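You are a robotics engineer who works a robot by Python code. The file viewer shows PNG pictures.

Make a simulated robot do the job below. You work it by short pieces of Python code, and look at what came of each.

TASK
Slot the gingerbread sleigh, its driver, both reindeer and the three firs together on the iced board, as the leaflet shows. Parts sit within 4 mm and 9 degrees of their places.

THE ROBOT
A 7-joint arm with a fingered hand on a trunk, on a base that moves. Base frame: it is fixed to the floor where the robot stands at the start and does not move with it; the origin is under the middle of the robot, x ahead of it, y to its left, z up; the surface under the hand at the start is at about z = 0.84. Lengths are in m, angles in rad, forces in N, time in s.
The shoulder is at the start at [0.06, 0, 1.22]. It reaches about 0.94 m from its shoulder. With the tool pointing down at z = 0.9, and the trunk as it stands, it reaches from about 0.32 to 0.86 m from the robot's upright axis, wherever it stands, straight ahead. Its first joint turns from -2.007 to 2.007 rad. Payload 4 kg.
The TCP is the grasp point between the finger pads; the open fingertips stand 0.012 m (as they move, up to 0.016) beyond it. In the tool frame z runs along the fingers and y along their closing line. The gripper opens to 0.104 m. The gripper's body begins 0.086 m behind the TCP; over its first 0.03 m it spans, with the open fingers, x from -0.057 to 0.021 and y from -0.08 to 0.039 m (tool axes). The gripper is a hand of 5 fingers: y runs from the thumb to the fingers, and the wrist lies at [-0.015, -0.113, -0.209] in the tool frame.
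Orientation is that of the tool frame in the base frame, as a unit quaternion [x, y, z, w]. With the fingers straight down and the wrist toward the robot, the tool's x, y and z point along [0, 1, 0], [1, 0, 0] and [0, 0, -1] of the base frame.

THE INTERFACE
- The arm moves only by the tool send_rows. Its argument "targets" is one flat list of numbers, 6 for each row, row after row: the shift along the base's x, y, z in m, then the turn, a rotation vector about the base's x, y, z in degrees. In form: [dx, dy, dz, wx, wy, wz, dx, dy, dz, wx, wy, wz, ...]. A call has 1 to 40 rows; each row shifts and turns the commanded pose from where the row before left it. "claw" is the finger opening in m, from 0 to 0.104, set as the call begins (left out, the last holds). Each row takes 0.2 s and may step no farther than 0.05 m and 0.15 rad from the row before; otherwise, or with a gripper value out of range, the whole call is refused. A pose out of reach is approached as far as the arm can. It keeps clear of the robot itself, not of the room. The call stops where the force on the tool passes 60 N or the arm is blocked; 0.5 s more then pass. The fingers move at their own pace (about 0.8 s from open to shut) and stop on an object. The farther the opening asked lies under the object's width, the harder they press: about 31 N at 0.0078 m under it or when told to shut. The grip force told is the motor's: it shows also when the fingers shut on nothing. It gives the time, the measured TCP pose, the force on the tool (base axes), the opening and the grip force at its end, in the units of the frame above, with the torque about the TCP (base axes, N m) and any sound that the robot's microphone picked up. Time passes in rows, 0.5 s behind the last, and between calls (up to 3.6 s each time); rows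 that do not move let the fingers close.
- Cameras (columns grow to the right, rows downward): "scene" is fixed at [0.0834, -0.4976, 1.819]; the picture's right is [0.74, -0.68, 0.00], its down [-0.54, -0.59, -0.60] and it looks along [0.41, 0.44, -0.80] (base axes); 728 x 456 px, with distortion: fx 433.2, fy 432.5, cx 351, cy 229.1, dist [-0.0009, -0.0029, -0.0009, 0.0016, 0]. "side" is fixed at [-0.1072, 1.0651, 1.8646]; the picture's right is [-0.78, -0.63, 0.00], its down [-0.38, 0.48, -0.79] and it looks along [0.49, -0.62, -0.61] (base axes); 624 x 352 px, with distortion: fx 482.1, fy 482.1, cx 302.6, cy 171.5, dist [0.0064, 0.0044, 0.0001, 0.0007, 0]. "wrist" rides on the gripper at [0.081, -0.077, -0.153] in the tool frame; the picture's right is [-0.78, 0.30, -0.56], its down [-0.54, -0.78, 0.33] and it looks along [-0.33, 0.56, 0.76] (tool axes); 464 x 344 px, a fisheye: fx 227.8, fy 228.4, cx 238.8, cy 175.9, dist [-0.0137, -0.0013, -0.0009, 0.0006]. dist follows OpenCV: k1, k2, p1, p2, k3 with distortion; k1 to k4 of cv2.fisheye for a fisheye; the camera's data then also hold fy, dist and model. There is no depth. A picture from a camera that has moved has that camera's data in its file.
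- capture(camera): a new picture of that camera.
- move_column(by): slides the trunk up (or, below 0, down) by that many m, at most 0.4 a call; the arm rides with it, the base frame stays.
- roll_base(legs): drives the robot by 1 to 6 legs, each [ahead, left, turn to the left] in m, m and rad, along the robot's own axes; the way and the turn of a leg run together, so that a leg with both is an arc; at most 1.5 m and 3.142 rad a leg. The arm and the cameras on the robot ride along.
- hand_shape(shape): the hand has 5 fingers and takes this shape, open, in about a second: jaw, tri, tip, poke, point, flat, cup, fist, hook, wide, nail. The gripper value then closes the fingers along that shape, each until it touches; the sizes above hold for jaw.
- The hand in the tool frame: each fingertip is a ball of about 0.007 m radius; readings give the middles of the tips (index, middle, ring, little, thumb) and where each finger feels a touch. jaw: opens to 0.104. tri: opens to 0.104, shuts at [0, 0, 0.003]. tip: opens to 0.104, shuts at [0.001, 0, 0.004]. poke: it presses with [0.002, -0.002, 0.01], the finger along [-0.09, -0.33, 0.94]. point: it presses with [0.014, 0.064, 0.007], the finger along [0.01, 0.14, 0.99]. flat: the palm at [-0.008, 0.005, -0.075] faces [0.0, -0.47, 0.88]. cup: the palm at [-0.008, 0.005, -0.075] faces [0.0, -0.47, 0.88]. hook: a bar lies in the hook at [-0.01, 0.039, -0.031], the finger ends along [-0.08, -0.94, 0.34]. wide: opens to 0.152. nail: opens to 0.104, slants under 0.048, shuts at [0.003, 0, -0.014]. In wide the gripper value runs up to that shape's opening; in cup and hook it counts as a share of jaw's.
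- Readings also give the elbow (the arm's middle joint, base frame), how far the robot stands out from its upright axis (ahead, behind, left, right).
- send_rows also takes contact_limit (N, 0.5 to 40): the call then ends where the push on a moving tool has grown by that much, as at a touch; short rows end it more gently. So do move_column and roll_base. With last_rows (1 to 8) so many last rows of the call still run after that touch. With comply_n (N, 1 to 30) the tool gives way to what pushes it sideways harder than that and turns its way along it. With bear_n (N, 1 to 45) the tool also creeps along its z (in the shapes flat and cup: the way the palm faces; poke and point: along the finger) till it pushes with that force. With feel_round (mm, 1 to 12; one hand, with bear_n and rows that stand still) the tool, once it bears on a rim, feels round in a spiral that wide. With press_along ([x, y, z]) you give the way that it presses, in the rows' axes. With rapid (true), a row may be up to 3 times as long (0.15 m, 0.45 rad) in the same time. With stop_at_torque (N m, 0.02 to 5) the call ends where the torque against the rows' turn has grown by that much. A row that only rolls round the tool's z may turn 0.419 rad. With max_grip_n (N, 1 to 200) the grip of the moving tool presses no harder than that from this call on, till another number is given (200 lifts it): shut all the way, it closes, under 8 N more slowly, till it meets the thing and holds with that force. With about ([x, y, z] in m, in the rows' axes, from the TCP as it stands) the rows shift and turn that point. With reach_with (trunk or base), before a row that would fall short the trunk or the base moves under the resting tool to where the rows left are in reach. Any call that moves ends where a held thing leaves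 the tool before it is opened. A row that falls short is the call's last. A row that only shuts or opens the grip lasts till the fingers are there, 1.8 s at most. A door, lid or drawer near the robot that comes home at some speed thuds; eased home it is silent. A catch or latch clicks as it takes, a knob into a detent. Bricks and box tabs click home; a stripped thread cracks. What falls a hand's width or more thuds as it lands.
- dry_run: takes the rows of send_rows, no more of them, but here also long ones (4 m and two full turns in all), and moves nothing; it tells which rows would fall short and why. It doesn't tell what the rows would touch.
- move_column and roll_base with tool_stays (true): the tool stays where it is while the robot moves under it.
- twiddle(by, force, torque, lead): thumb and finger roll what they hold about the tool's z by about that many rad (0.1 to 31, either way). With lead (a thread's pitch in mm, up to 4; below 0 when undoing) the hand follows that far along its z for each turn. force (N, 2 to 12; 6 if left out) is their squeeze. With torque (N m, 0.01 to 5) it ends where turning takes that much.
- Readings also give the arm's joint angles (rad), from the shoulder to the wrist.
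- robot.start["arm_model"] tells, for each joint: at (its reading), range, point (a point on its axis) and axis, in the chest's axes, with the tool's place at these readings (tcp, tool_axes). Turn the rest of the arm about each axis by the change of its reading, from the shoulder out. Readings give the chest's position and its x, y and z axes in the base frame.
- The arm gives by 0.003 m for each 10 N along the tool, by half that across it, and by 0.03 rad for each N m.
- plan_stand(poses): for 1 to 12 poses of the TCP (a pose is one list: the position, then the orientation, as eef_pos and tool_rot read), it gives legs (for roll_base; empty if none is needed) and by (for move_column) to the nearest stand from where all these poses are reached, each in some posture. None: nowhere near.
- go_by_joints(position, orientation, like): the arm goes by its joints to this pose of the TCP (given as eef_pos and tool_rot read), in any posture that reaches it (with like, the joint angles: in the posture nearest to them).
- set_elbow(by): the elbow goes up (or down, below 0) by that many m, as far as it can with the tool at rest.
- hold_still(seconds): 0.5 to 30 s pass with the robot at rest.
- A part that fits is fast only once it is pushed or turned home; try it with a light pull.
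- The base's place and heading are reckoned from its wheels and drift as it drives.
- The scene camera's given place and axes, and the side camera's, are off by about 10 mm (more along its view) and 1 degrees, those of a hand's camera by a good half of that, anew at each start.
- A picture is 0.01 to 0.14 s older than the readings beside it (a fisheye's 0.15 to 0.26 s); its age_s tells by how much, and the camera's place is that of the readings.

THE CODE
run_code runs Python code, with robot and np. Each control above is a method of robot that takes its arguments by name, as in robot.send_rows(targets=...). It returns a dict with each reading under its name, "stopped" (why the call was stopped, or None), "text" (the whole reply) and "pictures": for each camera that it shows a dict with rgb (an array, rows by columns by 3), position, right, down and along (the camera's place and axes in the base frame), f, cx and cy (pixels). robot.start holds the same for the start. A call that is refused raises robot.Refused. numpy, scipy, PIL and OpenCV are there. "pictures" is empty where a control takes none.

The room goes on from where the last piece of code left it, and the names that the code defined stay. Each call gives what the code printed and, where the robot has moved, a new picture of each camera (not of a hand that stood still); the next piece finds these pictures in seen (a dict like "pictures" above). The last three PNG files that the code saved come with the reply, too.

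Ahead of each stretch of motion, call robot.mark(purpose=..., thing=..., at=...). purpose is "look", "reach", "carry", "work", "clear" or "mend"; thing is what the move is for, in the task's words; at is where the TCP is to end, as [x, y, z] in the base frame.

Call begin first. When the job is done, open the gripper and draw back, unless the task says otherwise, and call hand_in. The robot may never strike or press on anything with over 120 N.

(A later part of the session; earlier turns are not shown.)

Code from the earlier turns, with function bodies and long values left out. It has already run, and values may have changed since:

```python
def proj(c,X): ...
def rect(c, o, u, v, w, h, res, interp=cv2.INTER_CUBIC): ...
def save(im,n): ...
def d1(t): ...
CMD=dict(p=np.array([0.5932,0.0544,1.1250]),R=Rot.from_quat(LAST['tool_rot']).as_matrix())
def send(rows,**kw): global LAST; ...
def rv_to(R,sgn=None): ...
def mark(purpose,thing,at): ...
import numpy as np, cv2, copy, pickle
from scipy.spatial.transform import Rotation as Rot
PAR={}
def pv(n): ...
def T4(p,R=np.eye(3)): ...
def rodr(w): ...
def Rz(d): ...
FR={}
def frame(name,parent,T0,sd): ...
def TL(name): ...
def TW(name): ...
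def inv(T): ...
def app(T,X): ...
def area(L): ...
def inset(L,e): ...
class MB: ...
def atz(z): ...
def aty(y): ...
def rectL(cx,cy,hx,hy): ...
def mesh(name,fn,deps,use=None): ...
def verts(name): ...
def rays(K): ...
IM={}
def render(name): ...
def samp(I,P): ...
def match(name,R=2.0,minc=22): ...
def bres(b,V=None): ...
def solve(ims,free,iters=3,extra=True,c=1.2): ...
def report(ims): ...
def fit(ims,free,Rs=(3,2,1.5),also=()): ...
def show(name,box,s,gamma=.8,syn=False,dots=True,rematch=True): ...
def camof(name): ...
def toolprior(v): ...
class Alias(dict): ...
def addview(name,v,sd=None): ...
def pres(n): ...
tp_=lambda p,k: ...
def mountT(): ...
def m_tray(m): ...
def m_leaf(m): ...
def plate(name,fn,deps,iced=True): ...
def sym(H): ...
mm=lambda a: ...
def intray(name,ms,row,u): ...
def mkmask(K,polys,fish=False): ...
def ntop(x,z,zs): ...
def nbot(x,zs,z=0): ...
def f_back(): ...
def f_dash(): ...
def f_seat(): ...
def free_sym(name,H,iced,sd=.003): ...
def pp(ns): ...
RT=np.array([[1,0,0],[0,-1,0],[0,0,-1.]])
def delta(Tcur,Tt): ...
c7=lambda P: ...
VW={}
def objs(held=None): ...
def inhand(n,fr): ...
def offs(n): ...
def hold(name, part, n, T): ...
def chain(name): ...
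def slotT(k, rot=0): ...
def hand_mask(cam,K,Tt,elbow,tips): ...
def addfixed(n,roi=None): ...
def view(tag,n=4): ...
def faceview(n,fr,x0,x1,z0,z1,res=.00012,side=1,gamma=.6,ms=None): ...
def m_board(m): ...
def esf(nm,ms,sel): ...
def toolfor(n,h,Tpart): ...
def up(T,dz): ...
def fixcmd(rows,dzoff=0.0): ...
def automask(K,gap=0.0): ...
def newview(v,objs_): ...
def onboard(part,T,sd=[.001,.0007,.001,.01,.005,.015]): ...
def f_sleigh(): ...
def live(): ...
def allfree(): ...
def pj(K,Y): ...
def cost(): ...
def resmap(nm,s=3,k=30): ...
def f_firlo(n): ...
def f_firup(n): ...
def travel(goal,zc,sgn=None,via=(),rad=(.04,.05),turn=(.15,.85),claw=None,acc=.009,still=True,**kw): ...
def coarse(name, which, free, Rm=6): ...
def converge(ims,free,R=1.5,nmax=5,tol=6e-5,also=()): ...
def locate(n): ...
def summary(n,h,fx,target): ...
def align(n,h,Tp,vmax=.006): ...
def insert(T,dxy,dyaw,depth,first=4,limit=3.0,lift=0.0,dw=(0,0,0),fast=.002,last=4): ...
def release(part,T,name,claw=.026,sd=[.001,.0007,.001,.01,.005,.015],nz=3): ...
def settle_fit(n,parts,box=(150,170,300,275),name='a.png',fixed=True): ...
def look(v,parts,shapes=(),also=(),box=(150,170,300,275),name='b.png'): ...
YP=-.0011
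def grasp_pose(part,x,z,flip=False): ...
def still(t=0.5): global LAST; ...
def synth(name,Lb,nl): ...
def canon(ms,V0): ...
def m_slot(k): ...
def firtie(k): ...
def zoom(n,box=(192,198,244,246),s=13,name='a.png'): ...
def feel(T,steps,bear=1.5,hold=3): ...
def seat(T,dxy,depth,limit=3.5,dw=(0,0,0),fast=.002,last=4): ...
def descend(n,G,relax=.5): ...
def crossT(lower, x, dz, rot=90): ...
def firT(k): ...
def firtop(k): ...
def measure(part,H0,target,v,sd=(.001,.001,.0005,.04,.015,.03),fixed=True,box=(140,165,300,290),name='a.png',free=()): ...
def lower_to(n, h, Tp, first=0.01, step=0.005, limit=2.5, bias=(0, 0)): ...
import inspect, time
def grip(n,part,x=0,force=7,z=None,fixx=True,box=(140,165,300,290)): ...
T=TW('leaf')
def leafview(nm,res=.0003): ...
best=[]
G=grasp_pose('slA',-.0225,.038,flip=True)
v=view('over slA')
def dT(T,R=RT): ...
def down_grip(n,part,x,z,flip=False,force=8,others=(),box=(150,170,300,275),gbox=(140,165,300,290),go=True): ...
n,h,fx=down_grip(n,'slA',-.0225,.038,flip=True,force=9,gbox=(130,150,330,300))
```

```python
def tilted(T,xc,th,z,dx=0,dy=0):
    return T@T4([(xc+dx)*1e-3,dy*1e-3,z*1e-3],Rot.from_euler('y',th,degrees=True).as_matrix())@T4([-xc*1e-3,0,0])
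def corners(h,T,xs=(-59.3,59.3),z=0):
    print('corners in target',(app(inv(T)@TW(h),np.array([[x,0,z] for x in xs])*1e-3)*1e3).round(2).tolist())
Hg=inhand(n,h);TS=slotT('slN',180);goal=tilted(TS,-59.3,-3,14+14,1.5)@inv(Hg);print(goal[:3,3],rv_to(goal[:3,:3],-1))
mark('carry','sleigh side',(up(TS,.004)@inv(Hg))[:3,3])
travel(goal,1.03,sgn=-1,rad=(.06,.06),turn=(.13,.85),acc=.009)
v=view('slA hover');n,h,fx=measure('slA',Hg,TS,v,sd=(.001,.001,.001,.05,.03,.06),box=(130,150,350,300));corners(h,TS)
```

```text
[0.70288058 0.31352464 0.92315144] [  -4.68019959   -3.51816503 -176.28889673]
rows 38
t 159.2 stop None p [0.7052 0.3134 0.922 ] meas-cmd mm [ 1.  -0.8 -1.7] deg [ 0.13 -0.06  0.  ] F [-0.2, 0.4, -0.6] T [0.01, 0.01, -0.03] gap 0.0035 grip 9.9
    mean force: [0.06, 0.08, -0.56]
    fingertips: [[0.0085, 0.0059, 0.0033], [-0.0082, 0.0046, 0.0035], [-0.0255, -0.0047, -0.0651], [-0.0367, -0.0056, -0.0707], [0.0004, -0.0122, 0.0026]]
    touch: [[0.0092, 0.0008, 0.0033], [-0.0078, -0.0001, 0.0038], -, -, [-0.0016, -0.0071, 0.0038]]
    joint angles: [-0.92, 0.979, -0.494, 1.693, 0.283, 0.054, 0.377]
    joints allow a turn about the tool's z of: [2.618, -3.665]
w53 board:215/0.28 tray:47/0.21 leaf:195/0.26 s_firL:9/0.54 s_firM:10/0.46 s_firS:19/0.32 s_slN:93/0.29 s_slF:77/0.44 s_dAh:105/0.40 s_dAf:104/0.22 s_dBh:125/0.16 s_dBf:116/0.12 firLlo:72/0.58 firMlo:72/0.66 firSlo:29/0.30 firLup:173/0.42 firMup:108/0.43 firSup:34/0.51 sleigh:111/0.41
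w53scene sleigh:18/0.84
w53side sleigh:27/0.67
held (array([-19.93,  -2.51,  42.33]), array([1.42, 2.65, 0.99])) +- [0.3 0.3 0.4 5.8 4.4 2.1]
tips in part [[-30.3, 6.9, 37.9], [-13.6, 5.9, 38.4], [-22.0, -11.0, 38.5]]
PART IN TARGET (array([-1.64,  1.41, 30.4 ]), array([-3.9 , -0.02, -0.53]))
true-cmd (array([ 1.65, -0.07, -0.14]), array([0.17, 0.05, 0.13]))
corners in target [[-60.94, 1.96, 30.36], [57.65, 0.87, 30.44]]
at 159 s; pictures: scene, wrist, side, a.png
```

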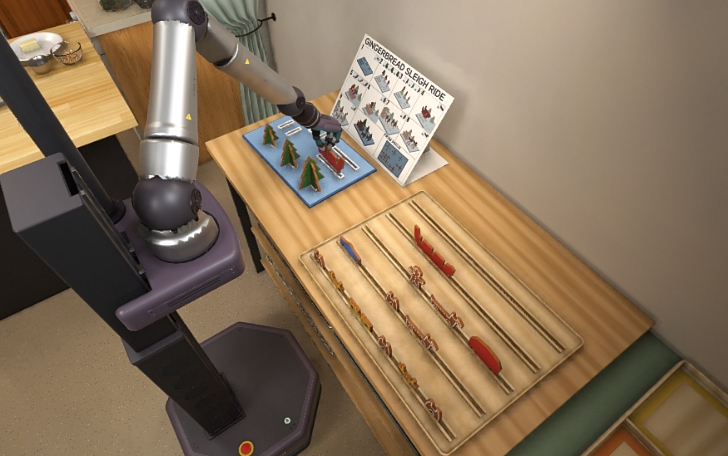

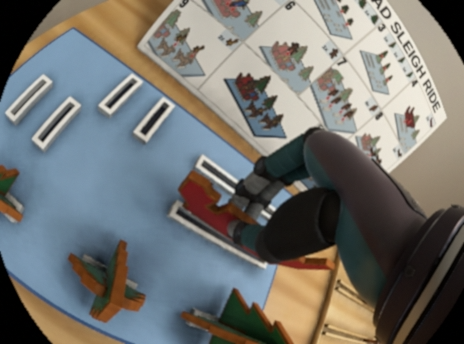

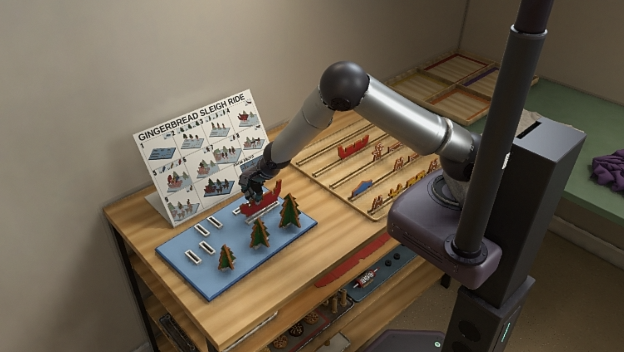

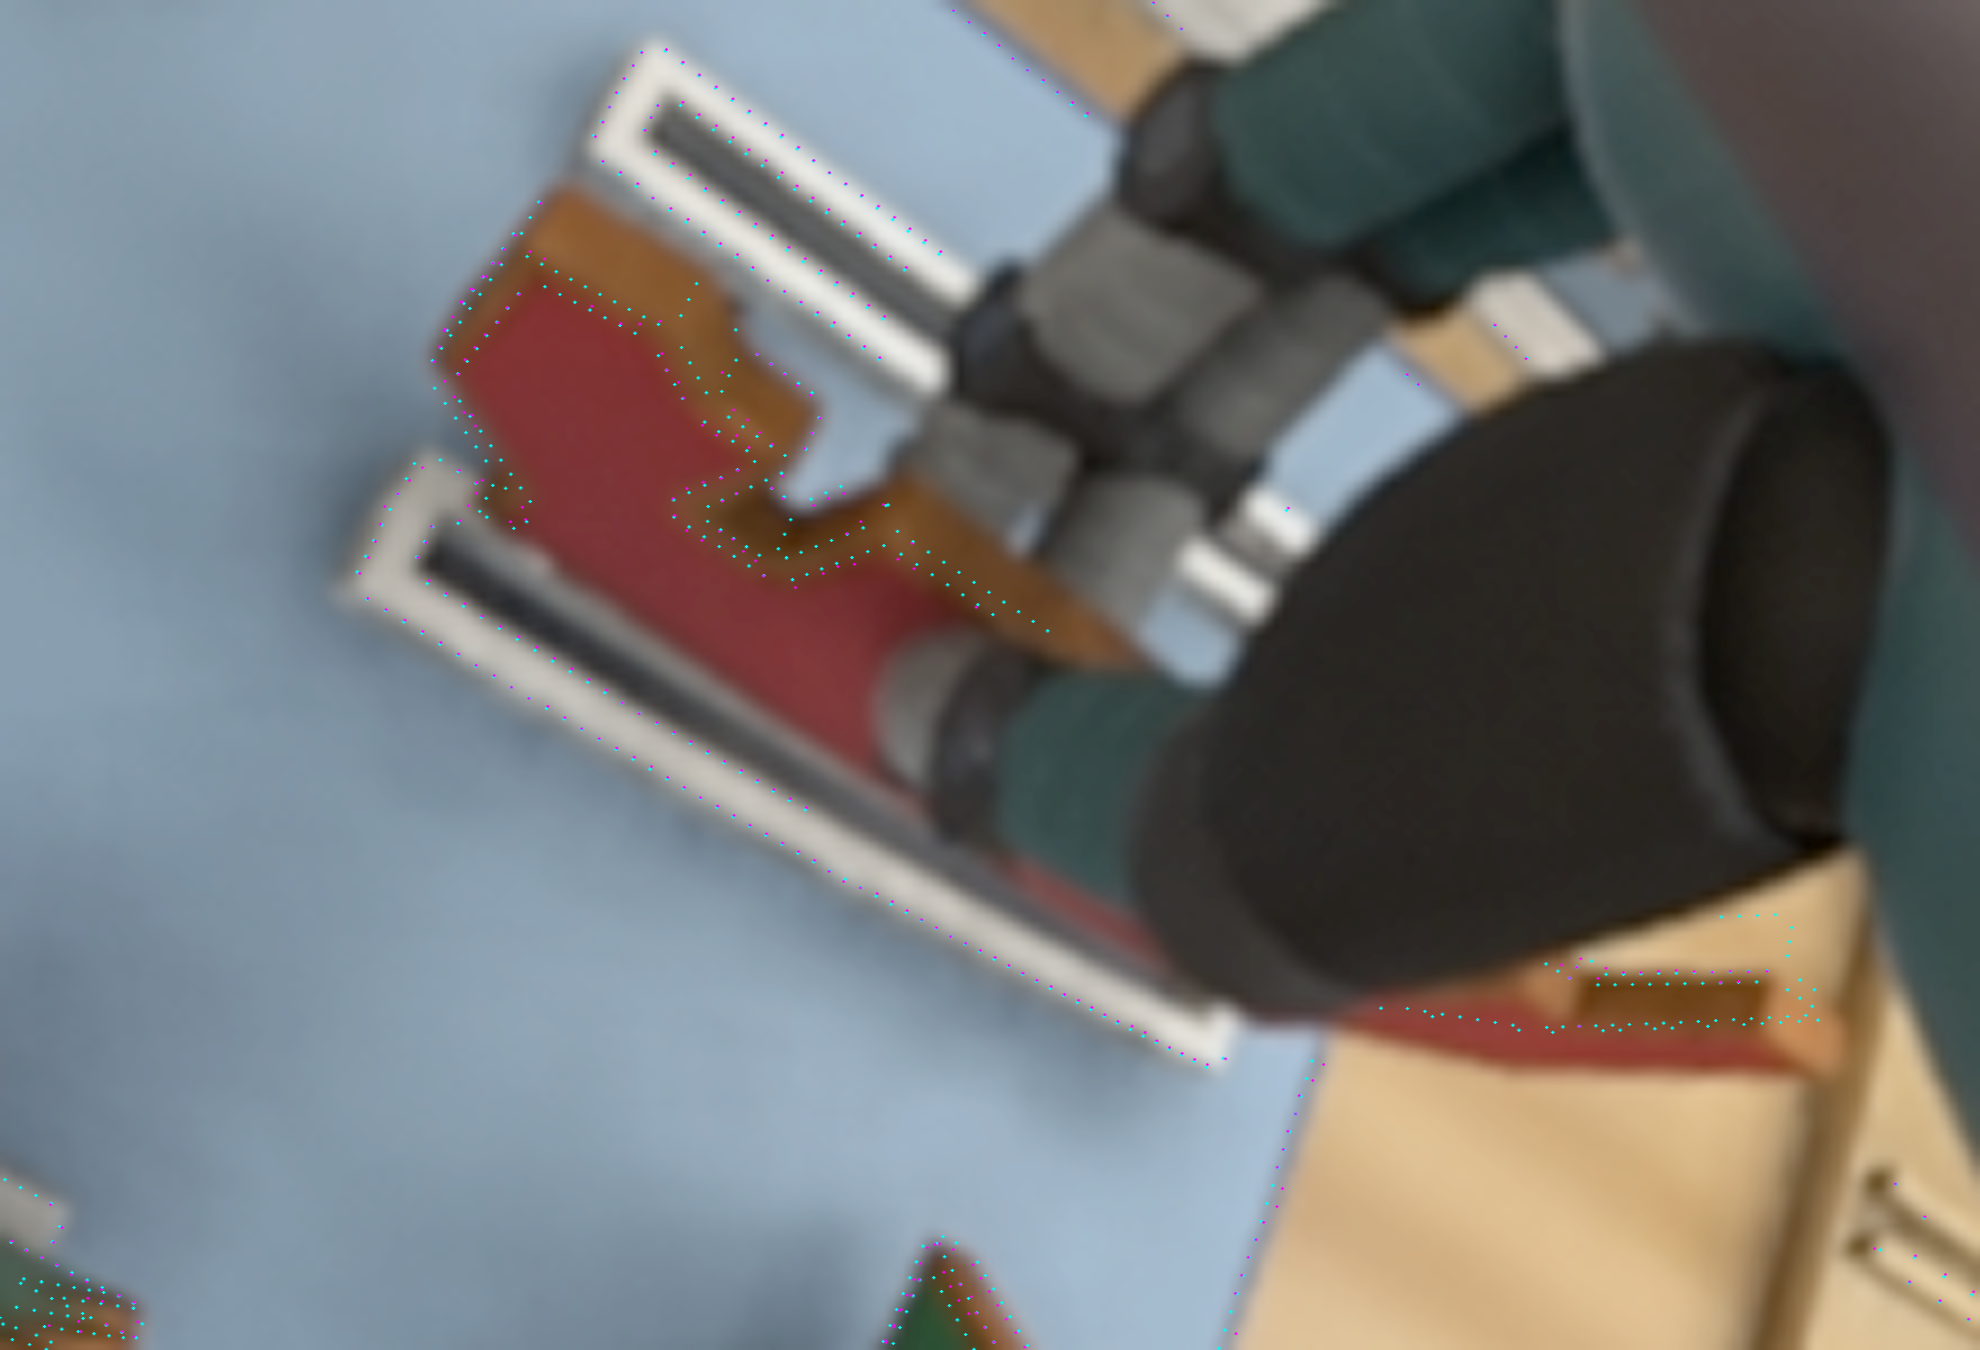

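```python
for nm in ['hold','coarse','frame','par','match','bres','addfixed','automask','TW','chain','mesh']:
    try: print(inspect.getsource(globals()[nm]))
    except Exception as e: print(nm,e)
print(h,chain(h),PAR[chain(h)[-1]])
```

```text
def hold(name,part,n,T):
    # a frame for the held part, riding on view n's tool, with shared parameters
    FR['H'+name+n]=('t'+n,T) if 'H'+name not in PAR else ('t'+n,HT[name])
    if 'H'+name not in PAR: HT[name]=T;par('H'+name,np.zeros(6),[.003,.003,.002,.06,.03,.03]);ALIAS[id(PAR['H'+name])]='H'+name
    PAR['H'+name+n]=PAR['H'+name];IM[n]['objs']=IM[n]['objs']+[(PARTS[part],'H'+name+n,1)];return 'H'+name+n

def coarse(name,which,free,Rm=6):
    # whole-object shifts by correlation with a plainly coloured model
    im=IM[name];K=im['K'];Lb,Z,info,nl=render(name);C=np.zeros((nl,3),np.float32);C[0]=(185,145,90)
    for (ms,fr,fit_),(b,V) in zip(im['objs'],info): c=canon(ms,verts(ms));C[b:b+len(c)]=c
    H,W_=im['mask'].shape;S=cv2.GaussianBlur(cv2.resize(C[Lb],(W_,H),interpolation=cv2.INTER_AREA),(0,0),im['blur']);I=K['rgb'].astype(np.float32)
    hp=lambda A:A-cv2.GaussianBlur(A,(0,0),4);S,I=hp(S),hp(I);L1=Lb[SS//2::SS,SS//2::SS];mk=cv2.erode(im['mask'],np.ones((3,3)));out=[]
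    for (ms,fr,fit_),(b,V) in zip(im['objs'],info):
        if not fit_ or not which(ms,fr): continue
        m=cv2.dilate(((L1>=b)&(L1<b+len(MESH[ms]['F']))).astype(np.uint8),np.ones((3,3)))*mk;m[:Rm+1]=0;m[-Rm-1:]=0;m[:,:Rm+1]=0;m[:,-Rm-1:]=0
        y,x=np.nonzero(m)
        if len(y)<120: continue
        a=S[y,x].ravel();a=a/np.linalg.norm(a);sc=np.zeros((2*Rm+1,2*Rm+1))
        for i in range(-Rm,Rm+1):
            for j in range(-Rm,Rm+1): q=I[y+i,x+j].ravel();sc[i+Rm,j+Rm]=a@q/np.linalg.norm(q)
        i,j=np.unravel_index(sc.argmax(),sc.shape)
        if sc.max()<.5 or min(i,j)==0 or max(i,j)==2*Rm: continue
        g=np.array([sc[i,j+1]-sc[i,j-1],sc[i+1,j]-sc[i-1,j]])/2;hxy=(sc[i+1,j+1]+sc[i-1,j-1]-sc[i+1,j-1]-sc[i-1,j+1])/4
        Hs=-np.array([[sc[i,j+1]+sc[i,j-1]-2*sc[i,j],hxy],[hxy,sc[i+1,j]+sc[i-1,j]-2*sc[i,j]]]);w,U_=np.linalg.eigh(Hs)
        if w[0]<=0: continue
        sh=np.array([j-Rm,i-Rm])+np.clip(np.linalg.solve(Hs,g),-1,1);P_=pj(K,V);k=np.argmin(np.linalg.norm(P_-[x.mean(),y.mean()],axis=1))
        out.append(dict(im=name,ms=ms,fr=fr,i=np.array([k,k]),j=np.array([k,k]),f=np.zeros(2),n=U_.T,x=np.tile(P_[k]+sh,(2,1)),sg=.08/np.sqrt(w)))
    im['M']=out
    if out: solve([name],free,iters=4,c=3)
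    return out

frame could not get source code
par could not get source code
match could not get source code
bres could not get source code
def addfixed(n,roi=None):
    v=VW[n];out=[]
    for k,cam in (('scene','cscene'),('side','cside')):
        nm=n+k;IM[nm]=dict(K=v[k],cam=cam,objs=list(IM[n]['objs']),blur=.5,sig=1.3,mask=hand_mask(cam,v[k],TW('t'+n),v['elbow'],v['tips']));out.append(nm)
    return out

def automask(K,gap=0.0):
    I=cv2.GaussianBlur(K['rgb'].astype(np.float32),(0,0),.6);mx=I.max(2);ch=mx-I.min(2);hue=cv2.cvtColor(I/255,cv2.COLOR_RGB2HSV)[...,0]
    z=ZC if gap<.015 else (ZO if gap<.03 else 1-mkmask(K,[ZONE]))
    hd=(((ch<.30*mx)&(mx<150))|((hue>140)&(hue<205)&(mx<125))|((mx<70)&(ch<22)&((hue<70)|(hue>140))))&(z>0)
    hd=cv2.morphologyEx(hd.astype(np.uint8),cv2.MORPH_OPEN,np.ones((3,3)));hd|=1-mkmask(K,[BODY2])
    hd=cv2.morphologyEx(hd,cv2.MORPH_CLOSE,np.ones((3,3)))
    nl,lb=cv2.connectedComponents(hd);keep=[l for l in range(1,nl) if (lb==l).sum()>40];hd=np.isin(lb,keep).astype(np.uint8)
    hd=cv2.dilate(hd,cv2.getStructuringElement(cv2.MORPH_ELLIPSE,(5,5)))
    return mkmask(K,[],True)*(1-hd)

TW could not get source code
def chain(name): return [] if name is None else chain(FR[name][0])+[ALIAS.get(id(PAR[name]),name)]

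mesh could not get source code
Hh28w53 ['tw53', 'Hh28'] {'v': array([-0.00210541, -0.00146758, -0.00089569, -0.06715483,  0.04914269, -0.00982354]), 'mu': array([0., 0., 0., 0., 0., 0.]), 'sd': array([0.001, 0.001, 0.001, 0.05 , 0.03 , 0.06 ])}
at 159 s; pictures: none, as the robot has not moved
```

```python
def setframe(fr,T):
    D=inv(FR[fr][1])@T;PAR[fr]['v'][:]=np.r_[D[:3,3],Rot.from_matrix(D[:3,:3]).as_rotvec()]
H=inhand(n,h);v0=pv(h).copy();setframe(h,H);print(np.abs(pv(h)-v0).max())
def score(n,fr):
    return sum(np.exp(-(bres(b)*b['sg'])**2/(2*.45**2)).sum() for b in IM[n]['M'] if b['fr']==fr)
def multistart(n,h,fx,starts,free=(),verbose=True):
    H=inhand(n,h);key=chain(h)[-1];fr=['t'+n,key]+list(free);keep={k:pv(k).copy() for k in fr};res=[]
    for w in starts:
        for k in fr: PAR[k]['v'][:]=keep[k]
        c=T4([0,YP,.0036]);setframe(h,c@T4([0,0,0],Rot.from_rotvec(np.radians(w)).as_matrix())@inv(c)@H)
        fit([n],[key],Rs=(2.5,2));converge([n],fr,nmax=2);s=score(n,h);res.append((s,{k:pv(k).copy() for k in fr}))
        if verbose: print(w,round(s,1),dT(inhand(n,h)))
    s,b=max(res,key=lambda r:r[0])
    for k in fr: PAR[k]['v'][:]=b[k]
    converge([n]+fx,fr,nmax=4)
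t0=time.time();multistart(n,h,fx,[(0,0,0),(0,0,2),(0,0,4),(0,0,-2),(0,0,-4),(0,-2,3)]);print(time.time()-t0)
summary(n,h,fx,TS);corners(h,TS);save(show(n,(130,150,350,300),9,gamma=.7,rematch=False),'a.png')
```

```text
1.8192912454306764e-16
(0, 0, 0) 69.1 (array([-19.52,  -2.4 ,  43.46]), array([1.59, 3.33, 1.08]))
(0, 0, 2) 148.0 (array([-19.22,  -3.22,  42.13]), array([-1.28,  3.32,  3.39]))
(0, 0, 4) 144.2 (array([-19.17,  -3.24,  42.07]), array([-1.28,  3.37,  3.38]))
(0, 0, -2) 69.6 (array([-19.69,  -2.61,  42.39]), array([1.7 , 2.9 , 0.75]))
(0, 0, -4) 48.4 (array([-21.01,  -1.  ,  40.78]), array([ 1.3 ,  1.02, -1.24]))
(0, -2, 3) 141.4 (array([-19.31,  -3.14,  42.32]), array([-1.29,  3.27,  3.41]))
31.164220333099365
w53 board:215/0.27 tray:48/0.20 leaf:196/0.26 s_firL:9/0.60 s_firM:10/0.42 s_firS:19/0.27 s_slN:92/0.27 s_slF:76/0.47 s_dAh:105/0.44 s_dAf:104/0.22 s_dBh:125/0.14 s_dBf:116/0.12 firLlo:74/0.61 firMlo:75/0.71 firSlo:30/0.26 firLup:171/0.43 firMup:106/0.47 firSup:34/0.58 sleigh:188/0.36
w53scene sleigh:28/0.38
w53side sleigh:30/0.41
held (array([-19.28,  -3.17,  42.34]), array([-1.25,  3.34,  3.4 ])) +- [0.2 0.2 0.2 2.9 2.7 1.3]
tips in part [[-30.5, 8.2, 37.1], [-13.8, 7.9, 37.9], [-21.4, -9.4, 38.7]]
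PART IN TARGET (array([-2.29,  0.73, 30.39]), array([-1.17,  0.64, -2.89]))
true-cmd (array([ 1.64, -0.07, -0.14]), array([0.18, 0.05, 0.13]))
corners in target [[-61.51, 3.73, 31.02], [56.93, -2.26, 29.75]]
at 159 s; pictures: a.png
```

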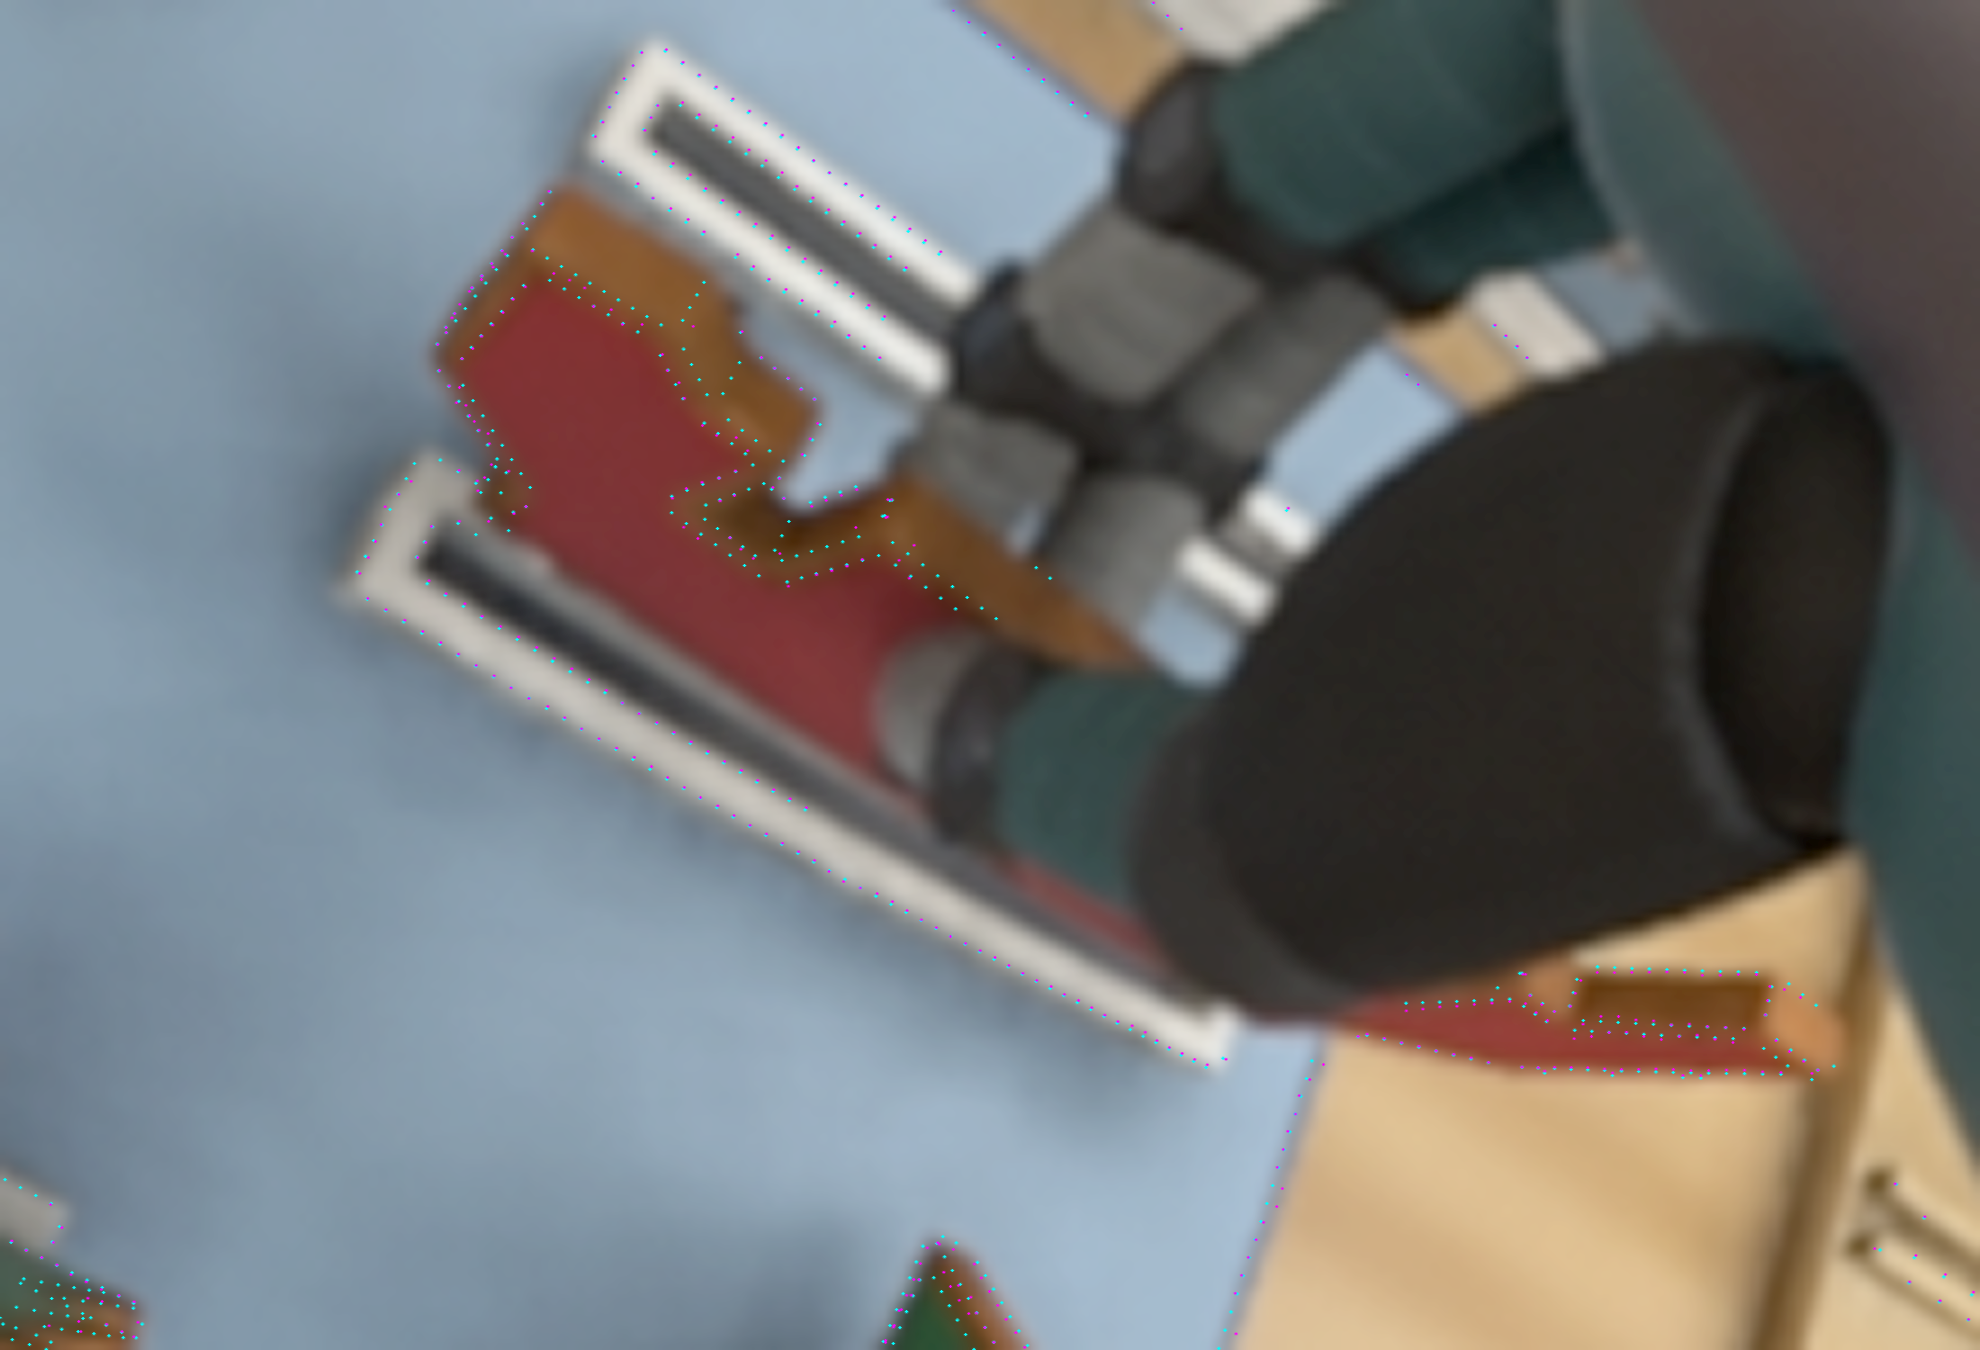

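```python
lower_to(n,h,tilted(TS,-59.3,-3,14+3.5,1.5),first=.010,step=.004,limit=3)
H=inhand(n,h);v=view('slA low');n,h,fx=measure('slA',H,TS,v,sd=(.0007,.0007,.0007,.02,.02,.02),box=(130,150,350,300));corners(h,TS)
```

```text
move [ -2.74  -0.68 -11.15] [-3.72 -0.77  2.92]
t 160.4 stop None p [0.7014 0.3141 0.9095] meas-cmd mm [-0.   0.6 -3. ] deg [ 0.4  -0.11  0.34] F [-0.4, -0.4, -1.3] T [0.01, -0.01, 0.02] gap 0.0027 grip 9.0
    mean force: [-0.01, 0.33, -0.52]
    fingertips: [[0.0094, 0.0057, 0.003], [-0.0082, 0.0046, 0.0035], [-0.0255, -0.0047, -0.0651], [-0.0367, -0.0056, -0.0707], [0.0004, -0.0122, 0.0026]]
    touch: [[0.0088, 0.0006, 0.0043], [-0.0083, 0.0008, 0.0043], -, -, [-0.0002, -0.0074, 0.0027]]
    joint angles: [-0.974, 1.026, -0.534, 1.691, 0.271, 0.028, 0.372]
    joints allow a turn about the tool's z of: [2.618, -3.665]
w54 board:200/0.25 tray:45/0.26 leaf:181/0.30 s_firL:20/0.55 s_firM:16/0.54 s_firS:16/0.33 s_slN:66/0.22 s_slF:75/0.47 s_dAh:101/0.43 s_dAf:105/0.17 s_dBh:131/0.16 s_dBf:109/0.14 sleigh:8/1.13 firLlo:81/0.45 firMlo:76/0.76 firSlo:22/0.16 firLup:186/0.33 firMup:182/0.62 firSup:27/0.63 sleigh:189/0.33
w54scene sleigh:25/0.43
w54side sleigh:22/0.19
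held (array([-19.35,  -3.44,  41.94]), array([-1.02,  2.82,  3.14])) +- [0.2 0.2 0.2 3.  3.1 1.6]
tips in part [[-31.1, 8.2, 37.3], [-13.5, 8.0, 37.7], [-21.2, -9.2, 38.5]]
PART IN TARGET (array([ 0.62, -1.2 , 20.31]), array([-0.17, -3.26,  0.42]))
true-cmd (array([ 0.64,  0.68, -0.73]), array([ 0.44, -0.02,  0.3 ]))
corners in target [[-58.58, -1.64, 16.95], [59.82, -0.76, 23.68]]
at 160 s; pictures: scene, wrist, side, a.png
```

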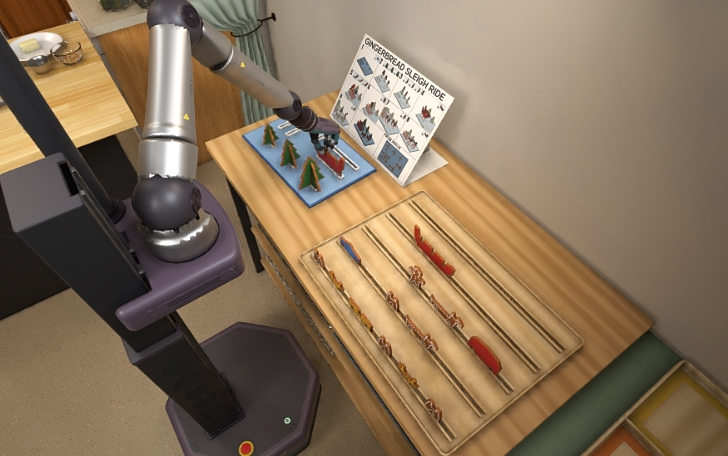

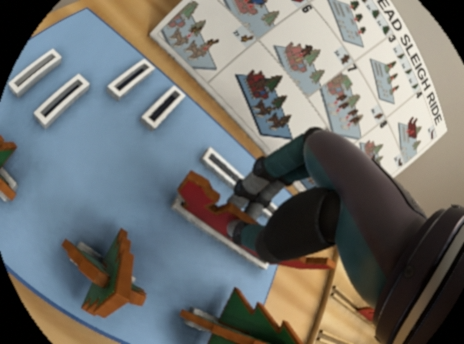

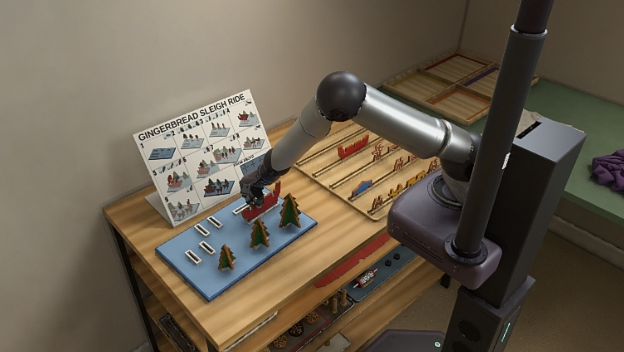

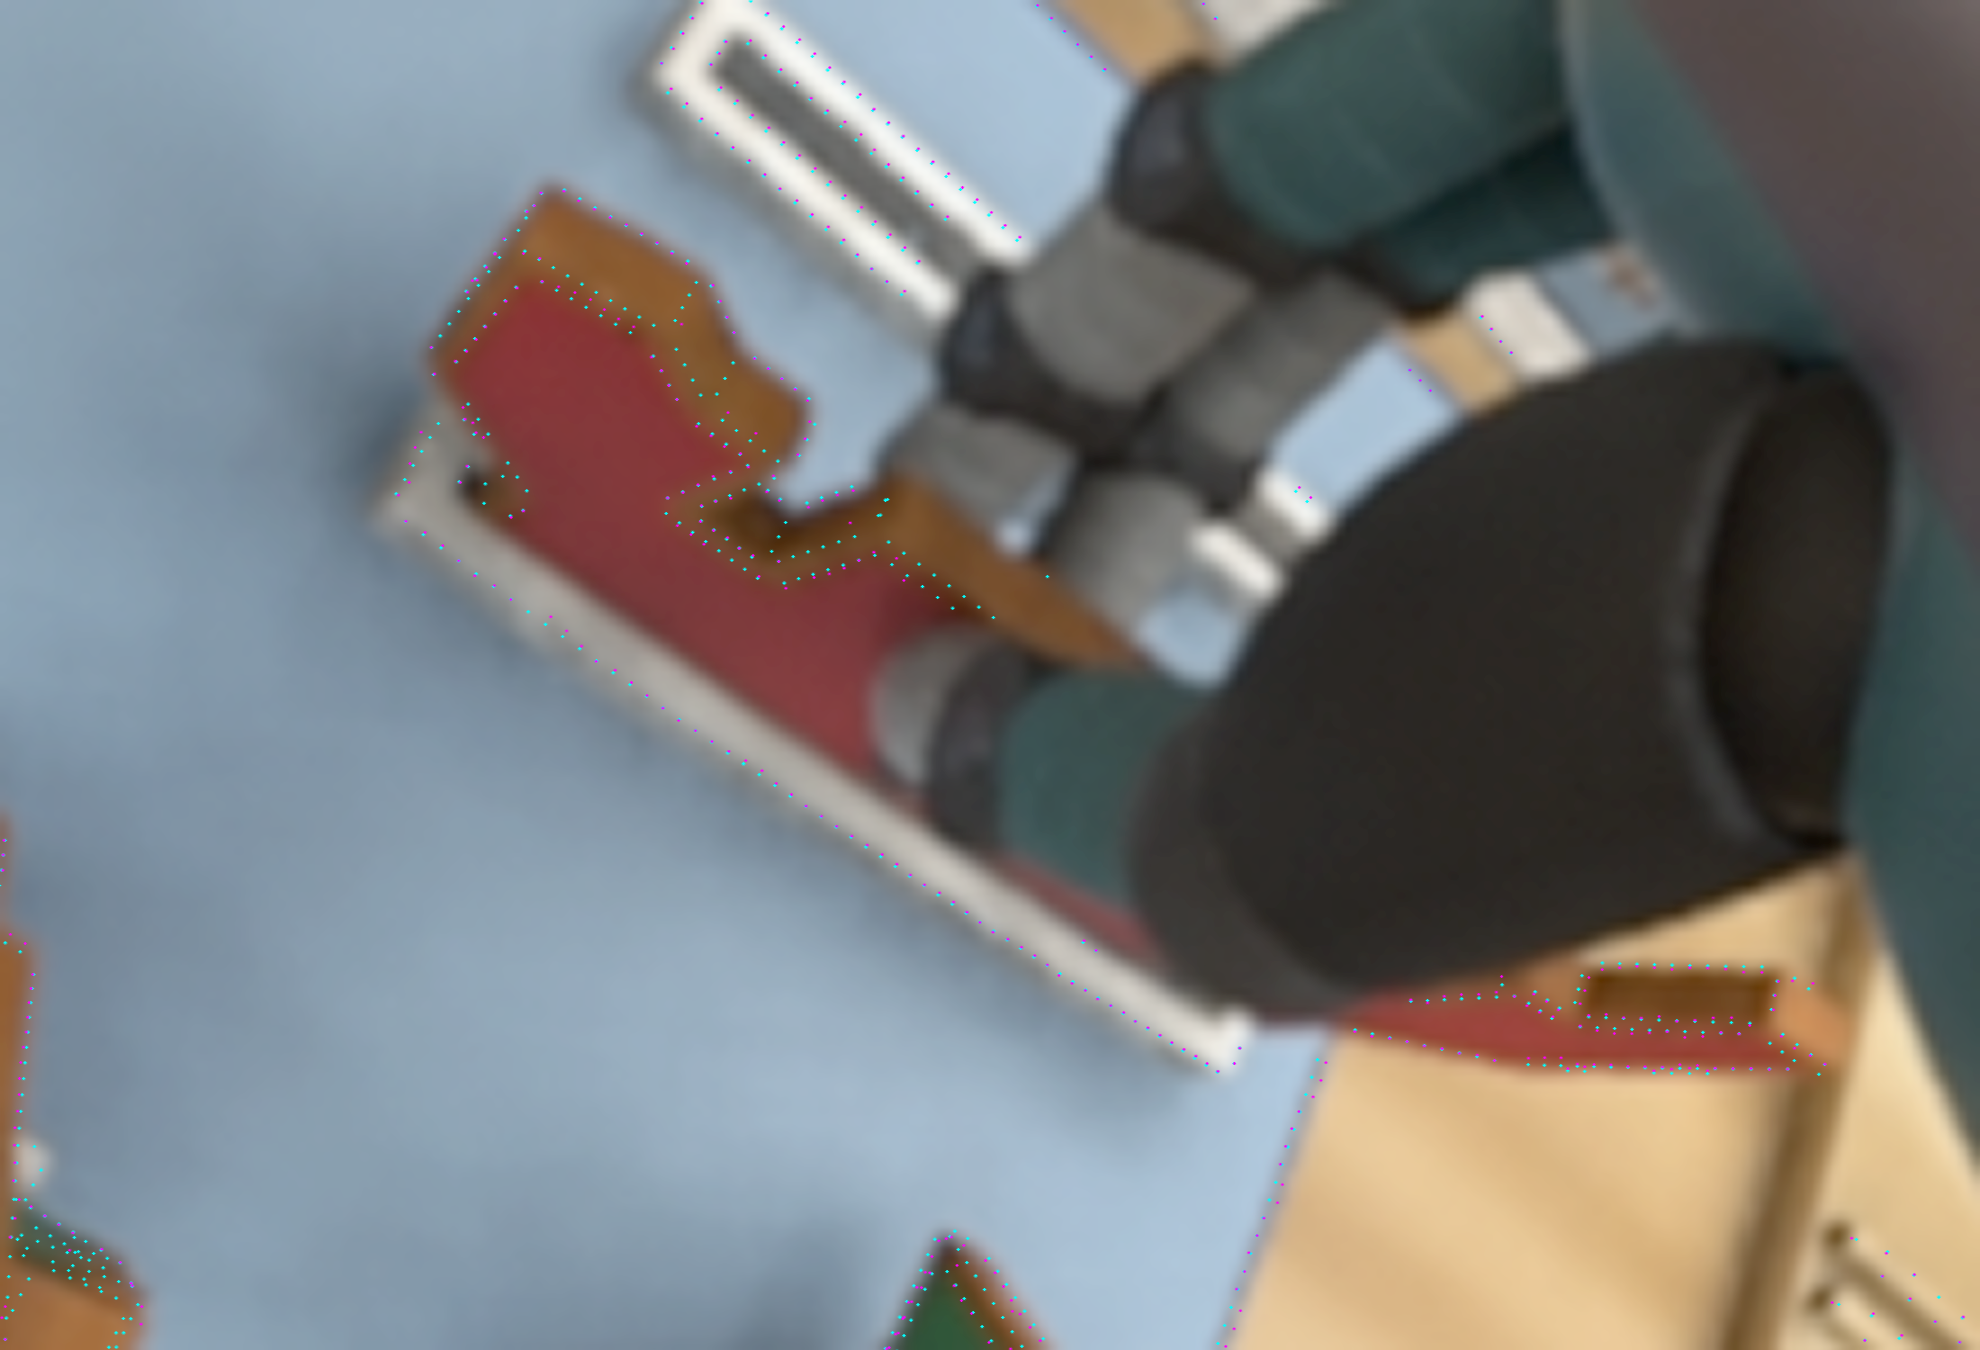

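```python
zoom(n,box=(165,190,235,245),s=11)
```

```text
at 160 s; pictures: a.png
```

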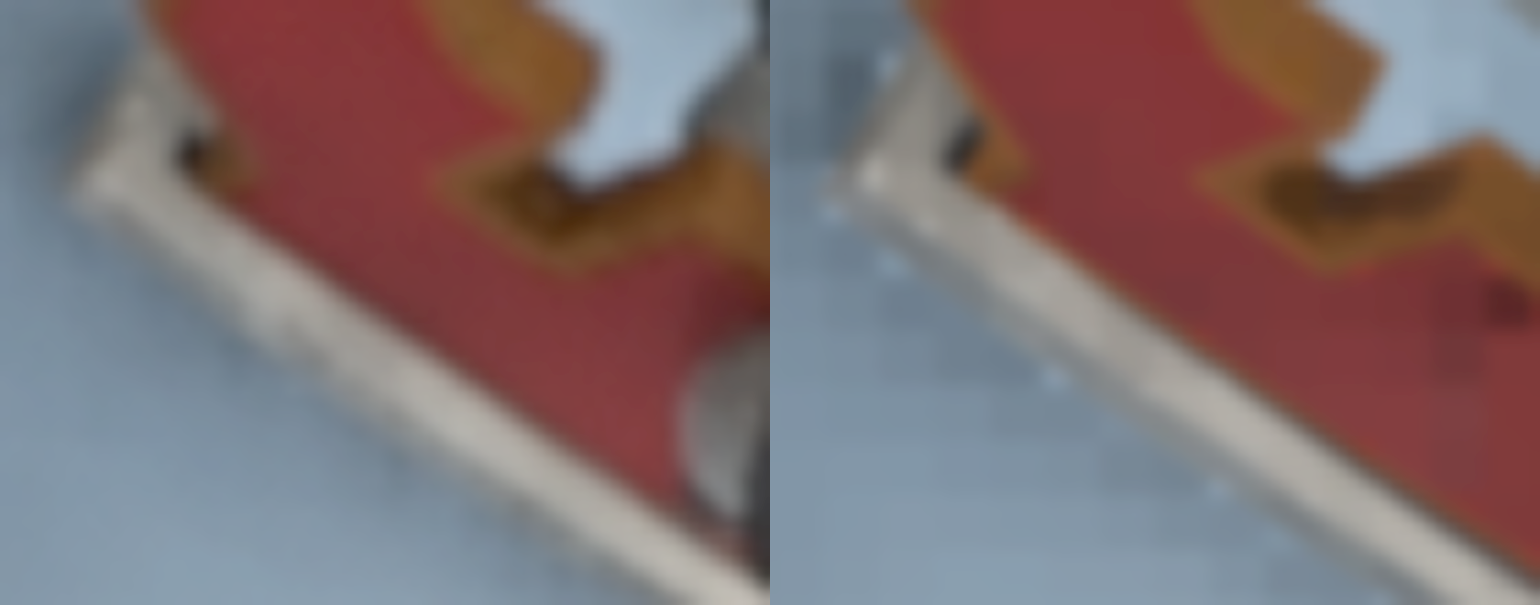

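```python
mark('work','sleigh side',CMD['p']+[0,0,-.015])
dp=TS[:3,:3]@np.array([0,1.3,0])*1e-3
rows=[np.r_[dp,0,0,-.35],np.zeros(6)]+[[0,0,-.001,0,0,0]]*7+[np.zeros(6)]*2
r=send(rows,contact_limit=2)
if r['stopped']: fixcmd(rows,0)
H=inhand(n,h);v=view('slA corner');n,h,fx=measure('slA',H,TS,v,sd=(.0007,.0007,.0007,.02,.03,.02),box=(130,150,350,300),name=None);corners(h,TS)
zoom(n,box=(160,165,280,275),s=7)
```

```text
t 162.7 stop stopped in row 9: the force on the tool changed by as much as was asked; the commanded pose now lies on the row's line, as far along as the tool got p [0.7025 0.3135 0.9081] meas-cmd mm [ 1.1 -0.  -4.4] deg [ 0.39  0.01 -0.4 ] F [-1.0, 0.4, 0.8] T [0.03, -0.01, 0.02] gap 0.0034 grip 9.5
    fingertips: [[0.0094, 0.0057, 0.003], [-0.0088, 0.0043, 0.0034], [-0.0255, -0.0047, -0.0651], [-0.0367, -0.0056, -0.0707], [0.0004, -0.0122, 0.0026]]
    touch: [[0.0089, 0.0006, 0.0038], [-0.0089, 0.0002, 0.0029], -, -, [-0.0007, -0.0058, 0.0028]]
    joint angles: [-0.972, 1.037, -0.538, 1.684, 0.276, 0.033, 0.377]
    joints allow a turn about the tool's z of: [2.618, -3.665]
    stopped in row 9: the force on the tool changed by as much as was asked; the commanded pose now lies on the row's line, as far along as the tool got
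w55 board:190/0.21 tray:47/0.33 leaf:175/0.27 s_firL:13/0.84 s_firM:13/0.77 s_firS:12/0.16 s_slN:53/0.24 s_slF:76/0.46 s_dAh:106/0.36 s_dAf:105/0.22 s_dBh:132/0.18 s_dBf:101/0.12 sleigh:6/1.35 firLlo:83/0.32 firMlo:68/0.65 firSlo:16/0.20 firLup:180/0.35 firMup:174/0.58 firSup:20/0.57 sleigh:207/0.33
w55scene sleigh:31/0.37
w55side sleigh:24/0.22
held (array([-17.66,  -4.45,  43.02]), array([0.29, 5.72, 4.44])) +- [0.2 0.2 0.2 2.6 2.5 1.4]
tips in part [[-31.6, 7.7, 37.1], [-13.4, 7.7, 38.5], [-21.3, -9.5, 38.4]]
PART IN TARGET (array([ 0.16, -1.3 , 15.93]), array([-1.6 , -0.38, -1.47]))
true-cmd (array([ 0.55, -0.41,  0.52]), array([0.47, 0.09, 0.17]))
corners in target [[-59.12, 0.21, 15.51], [59.44, -2.81, 16.35]]
at 163 s; pictures: scene, wrist, side, a.png
```

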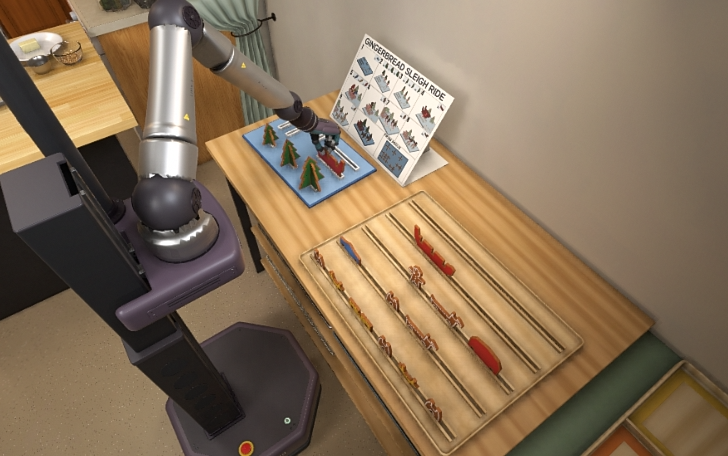

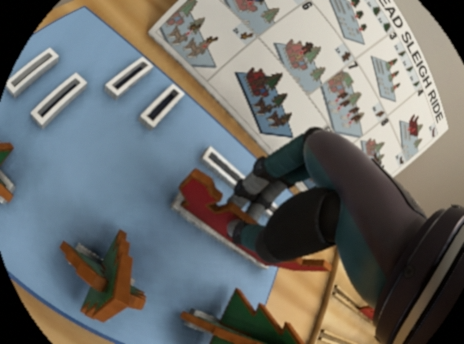

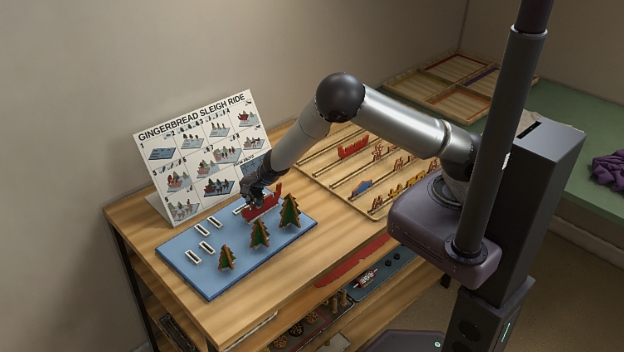

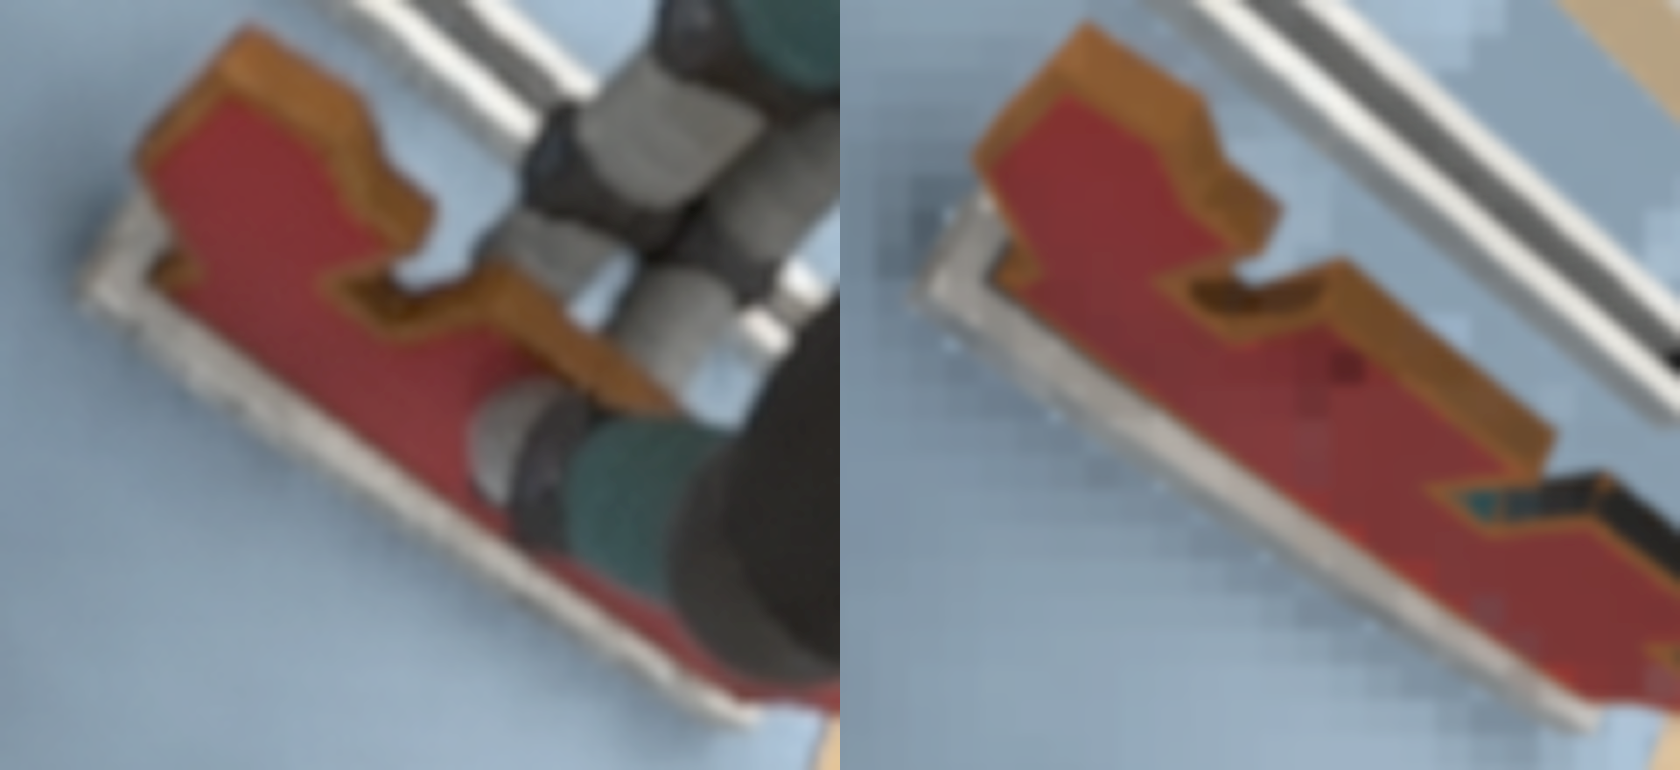

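```python
import matplotlib;matplotlib.use('Agg');import matplotlib.pyplot as plt
def prof(n,T,x0,x1,z=14,y0=-14,y1=14,res=.1):
    c=camof(n);xs=np.arange(x0,x1,.5);ys=np.arange(y0,y1,res);X=np.stack(np.broadcast_arrays(xs[:,None],ys[None,:],z),-1)*1e-3
    m=proj(c,app(T,X.reshape(-1,3)).reshape(X.shape)).astype(np.float32)
    I=cv2.remap(c['rgb'].astype(np.float32),m[...,0],m[...,1],cv2.INTER_CUBIC);return ys,I.mean(0)
def plotprof(ns,T,segs,z=14,name='a.png',y0=-14,y1=14):
    fig,ax=plt.subplots(len(ns),len(segs),figsize=(5*len(segs),3*len(ns)),squeeze=False)
    for i,k in enumerate(ns):
        for j,(a,b) in enumerate(segs):
            ys,I=prof(k,T,a,b,z,y0,y1)
            for ch,cn in enumerate('rgb'): ax[i,j].plot(ys,I[:,ch],cn)
            ax[i,j].set_title(f'{k} x {a}..{b}');ax[i,j].set_xticks(np.arange(y0,y1+1,2));ax[i,j].grid()
    fig.tight_layout();fig.savefig(name,dpi=90);plt.close(fig)
plotprof(['w53','w54','w55'],TS,[(-56,-44),(-30,-10),(25,42)],y1=8)
```

```text
Traceback (most recent call last):
  File "code90", line 1, in <module>
    import matplotlib;matplotlib.use('Agg');import matplotlib.pyplot as plt
    ^^^^^^^^^^^^^^^^^
ModuleNotFoundError: No module named 'matplotlib'
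at 163 s; pictures: none, as the robot has not moved
```

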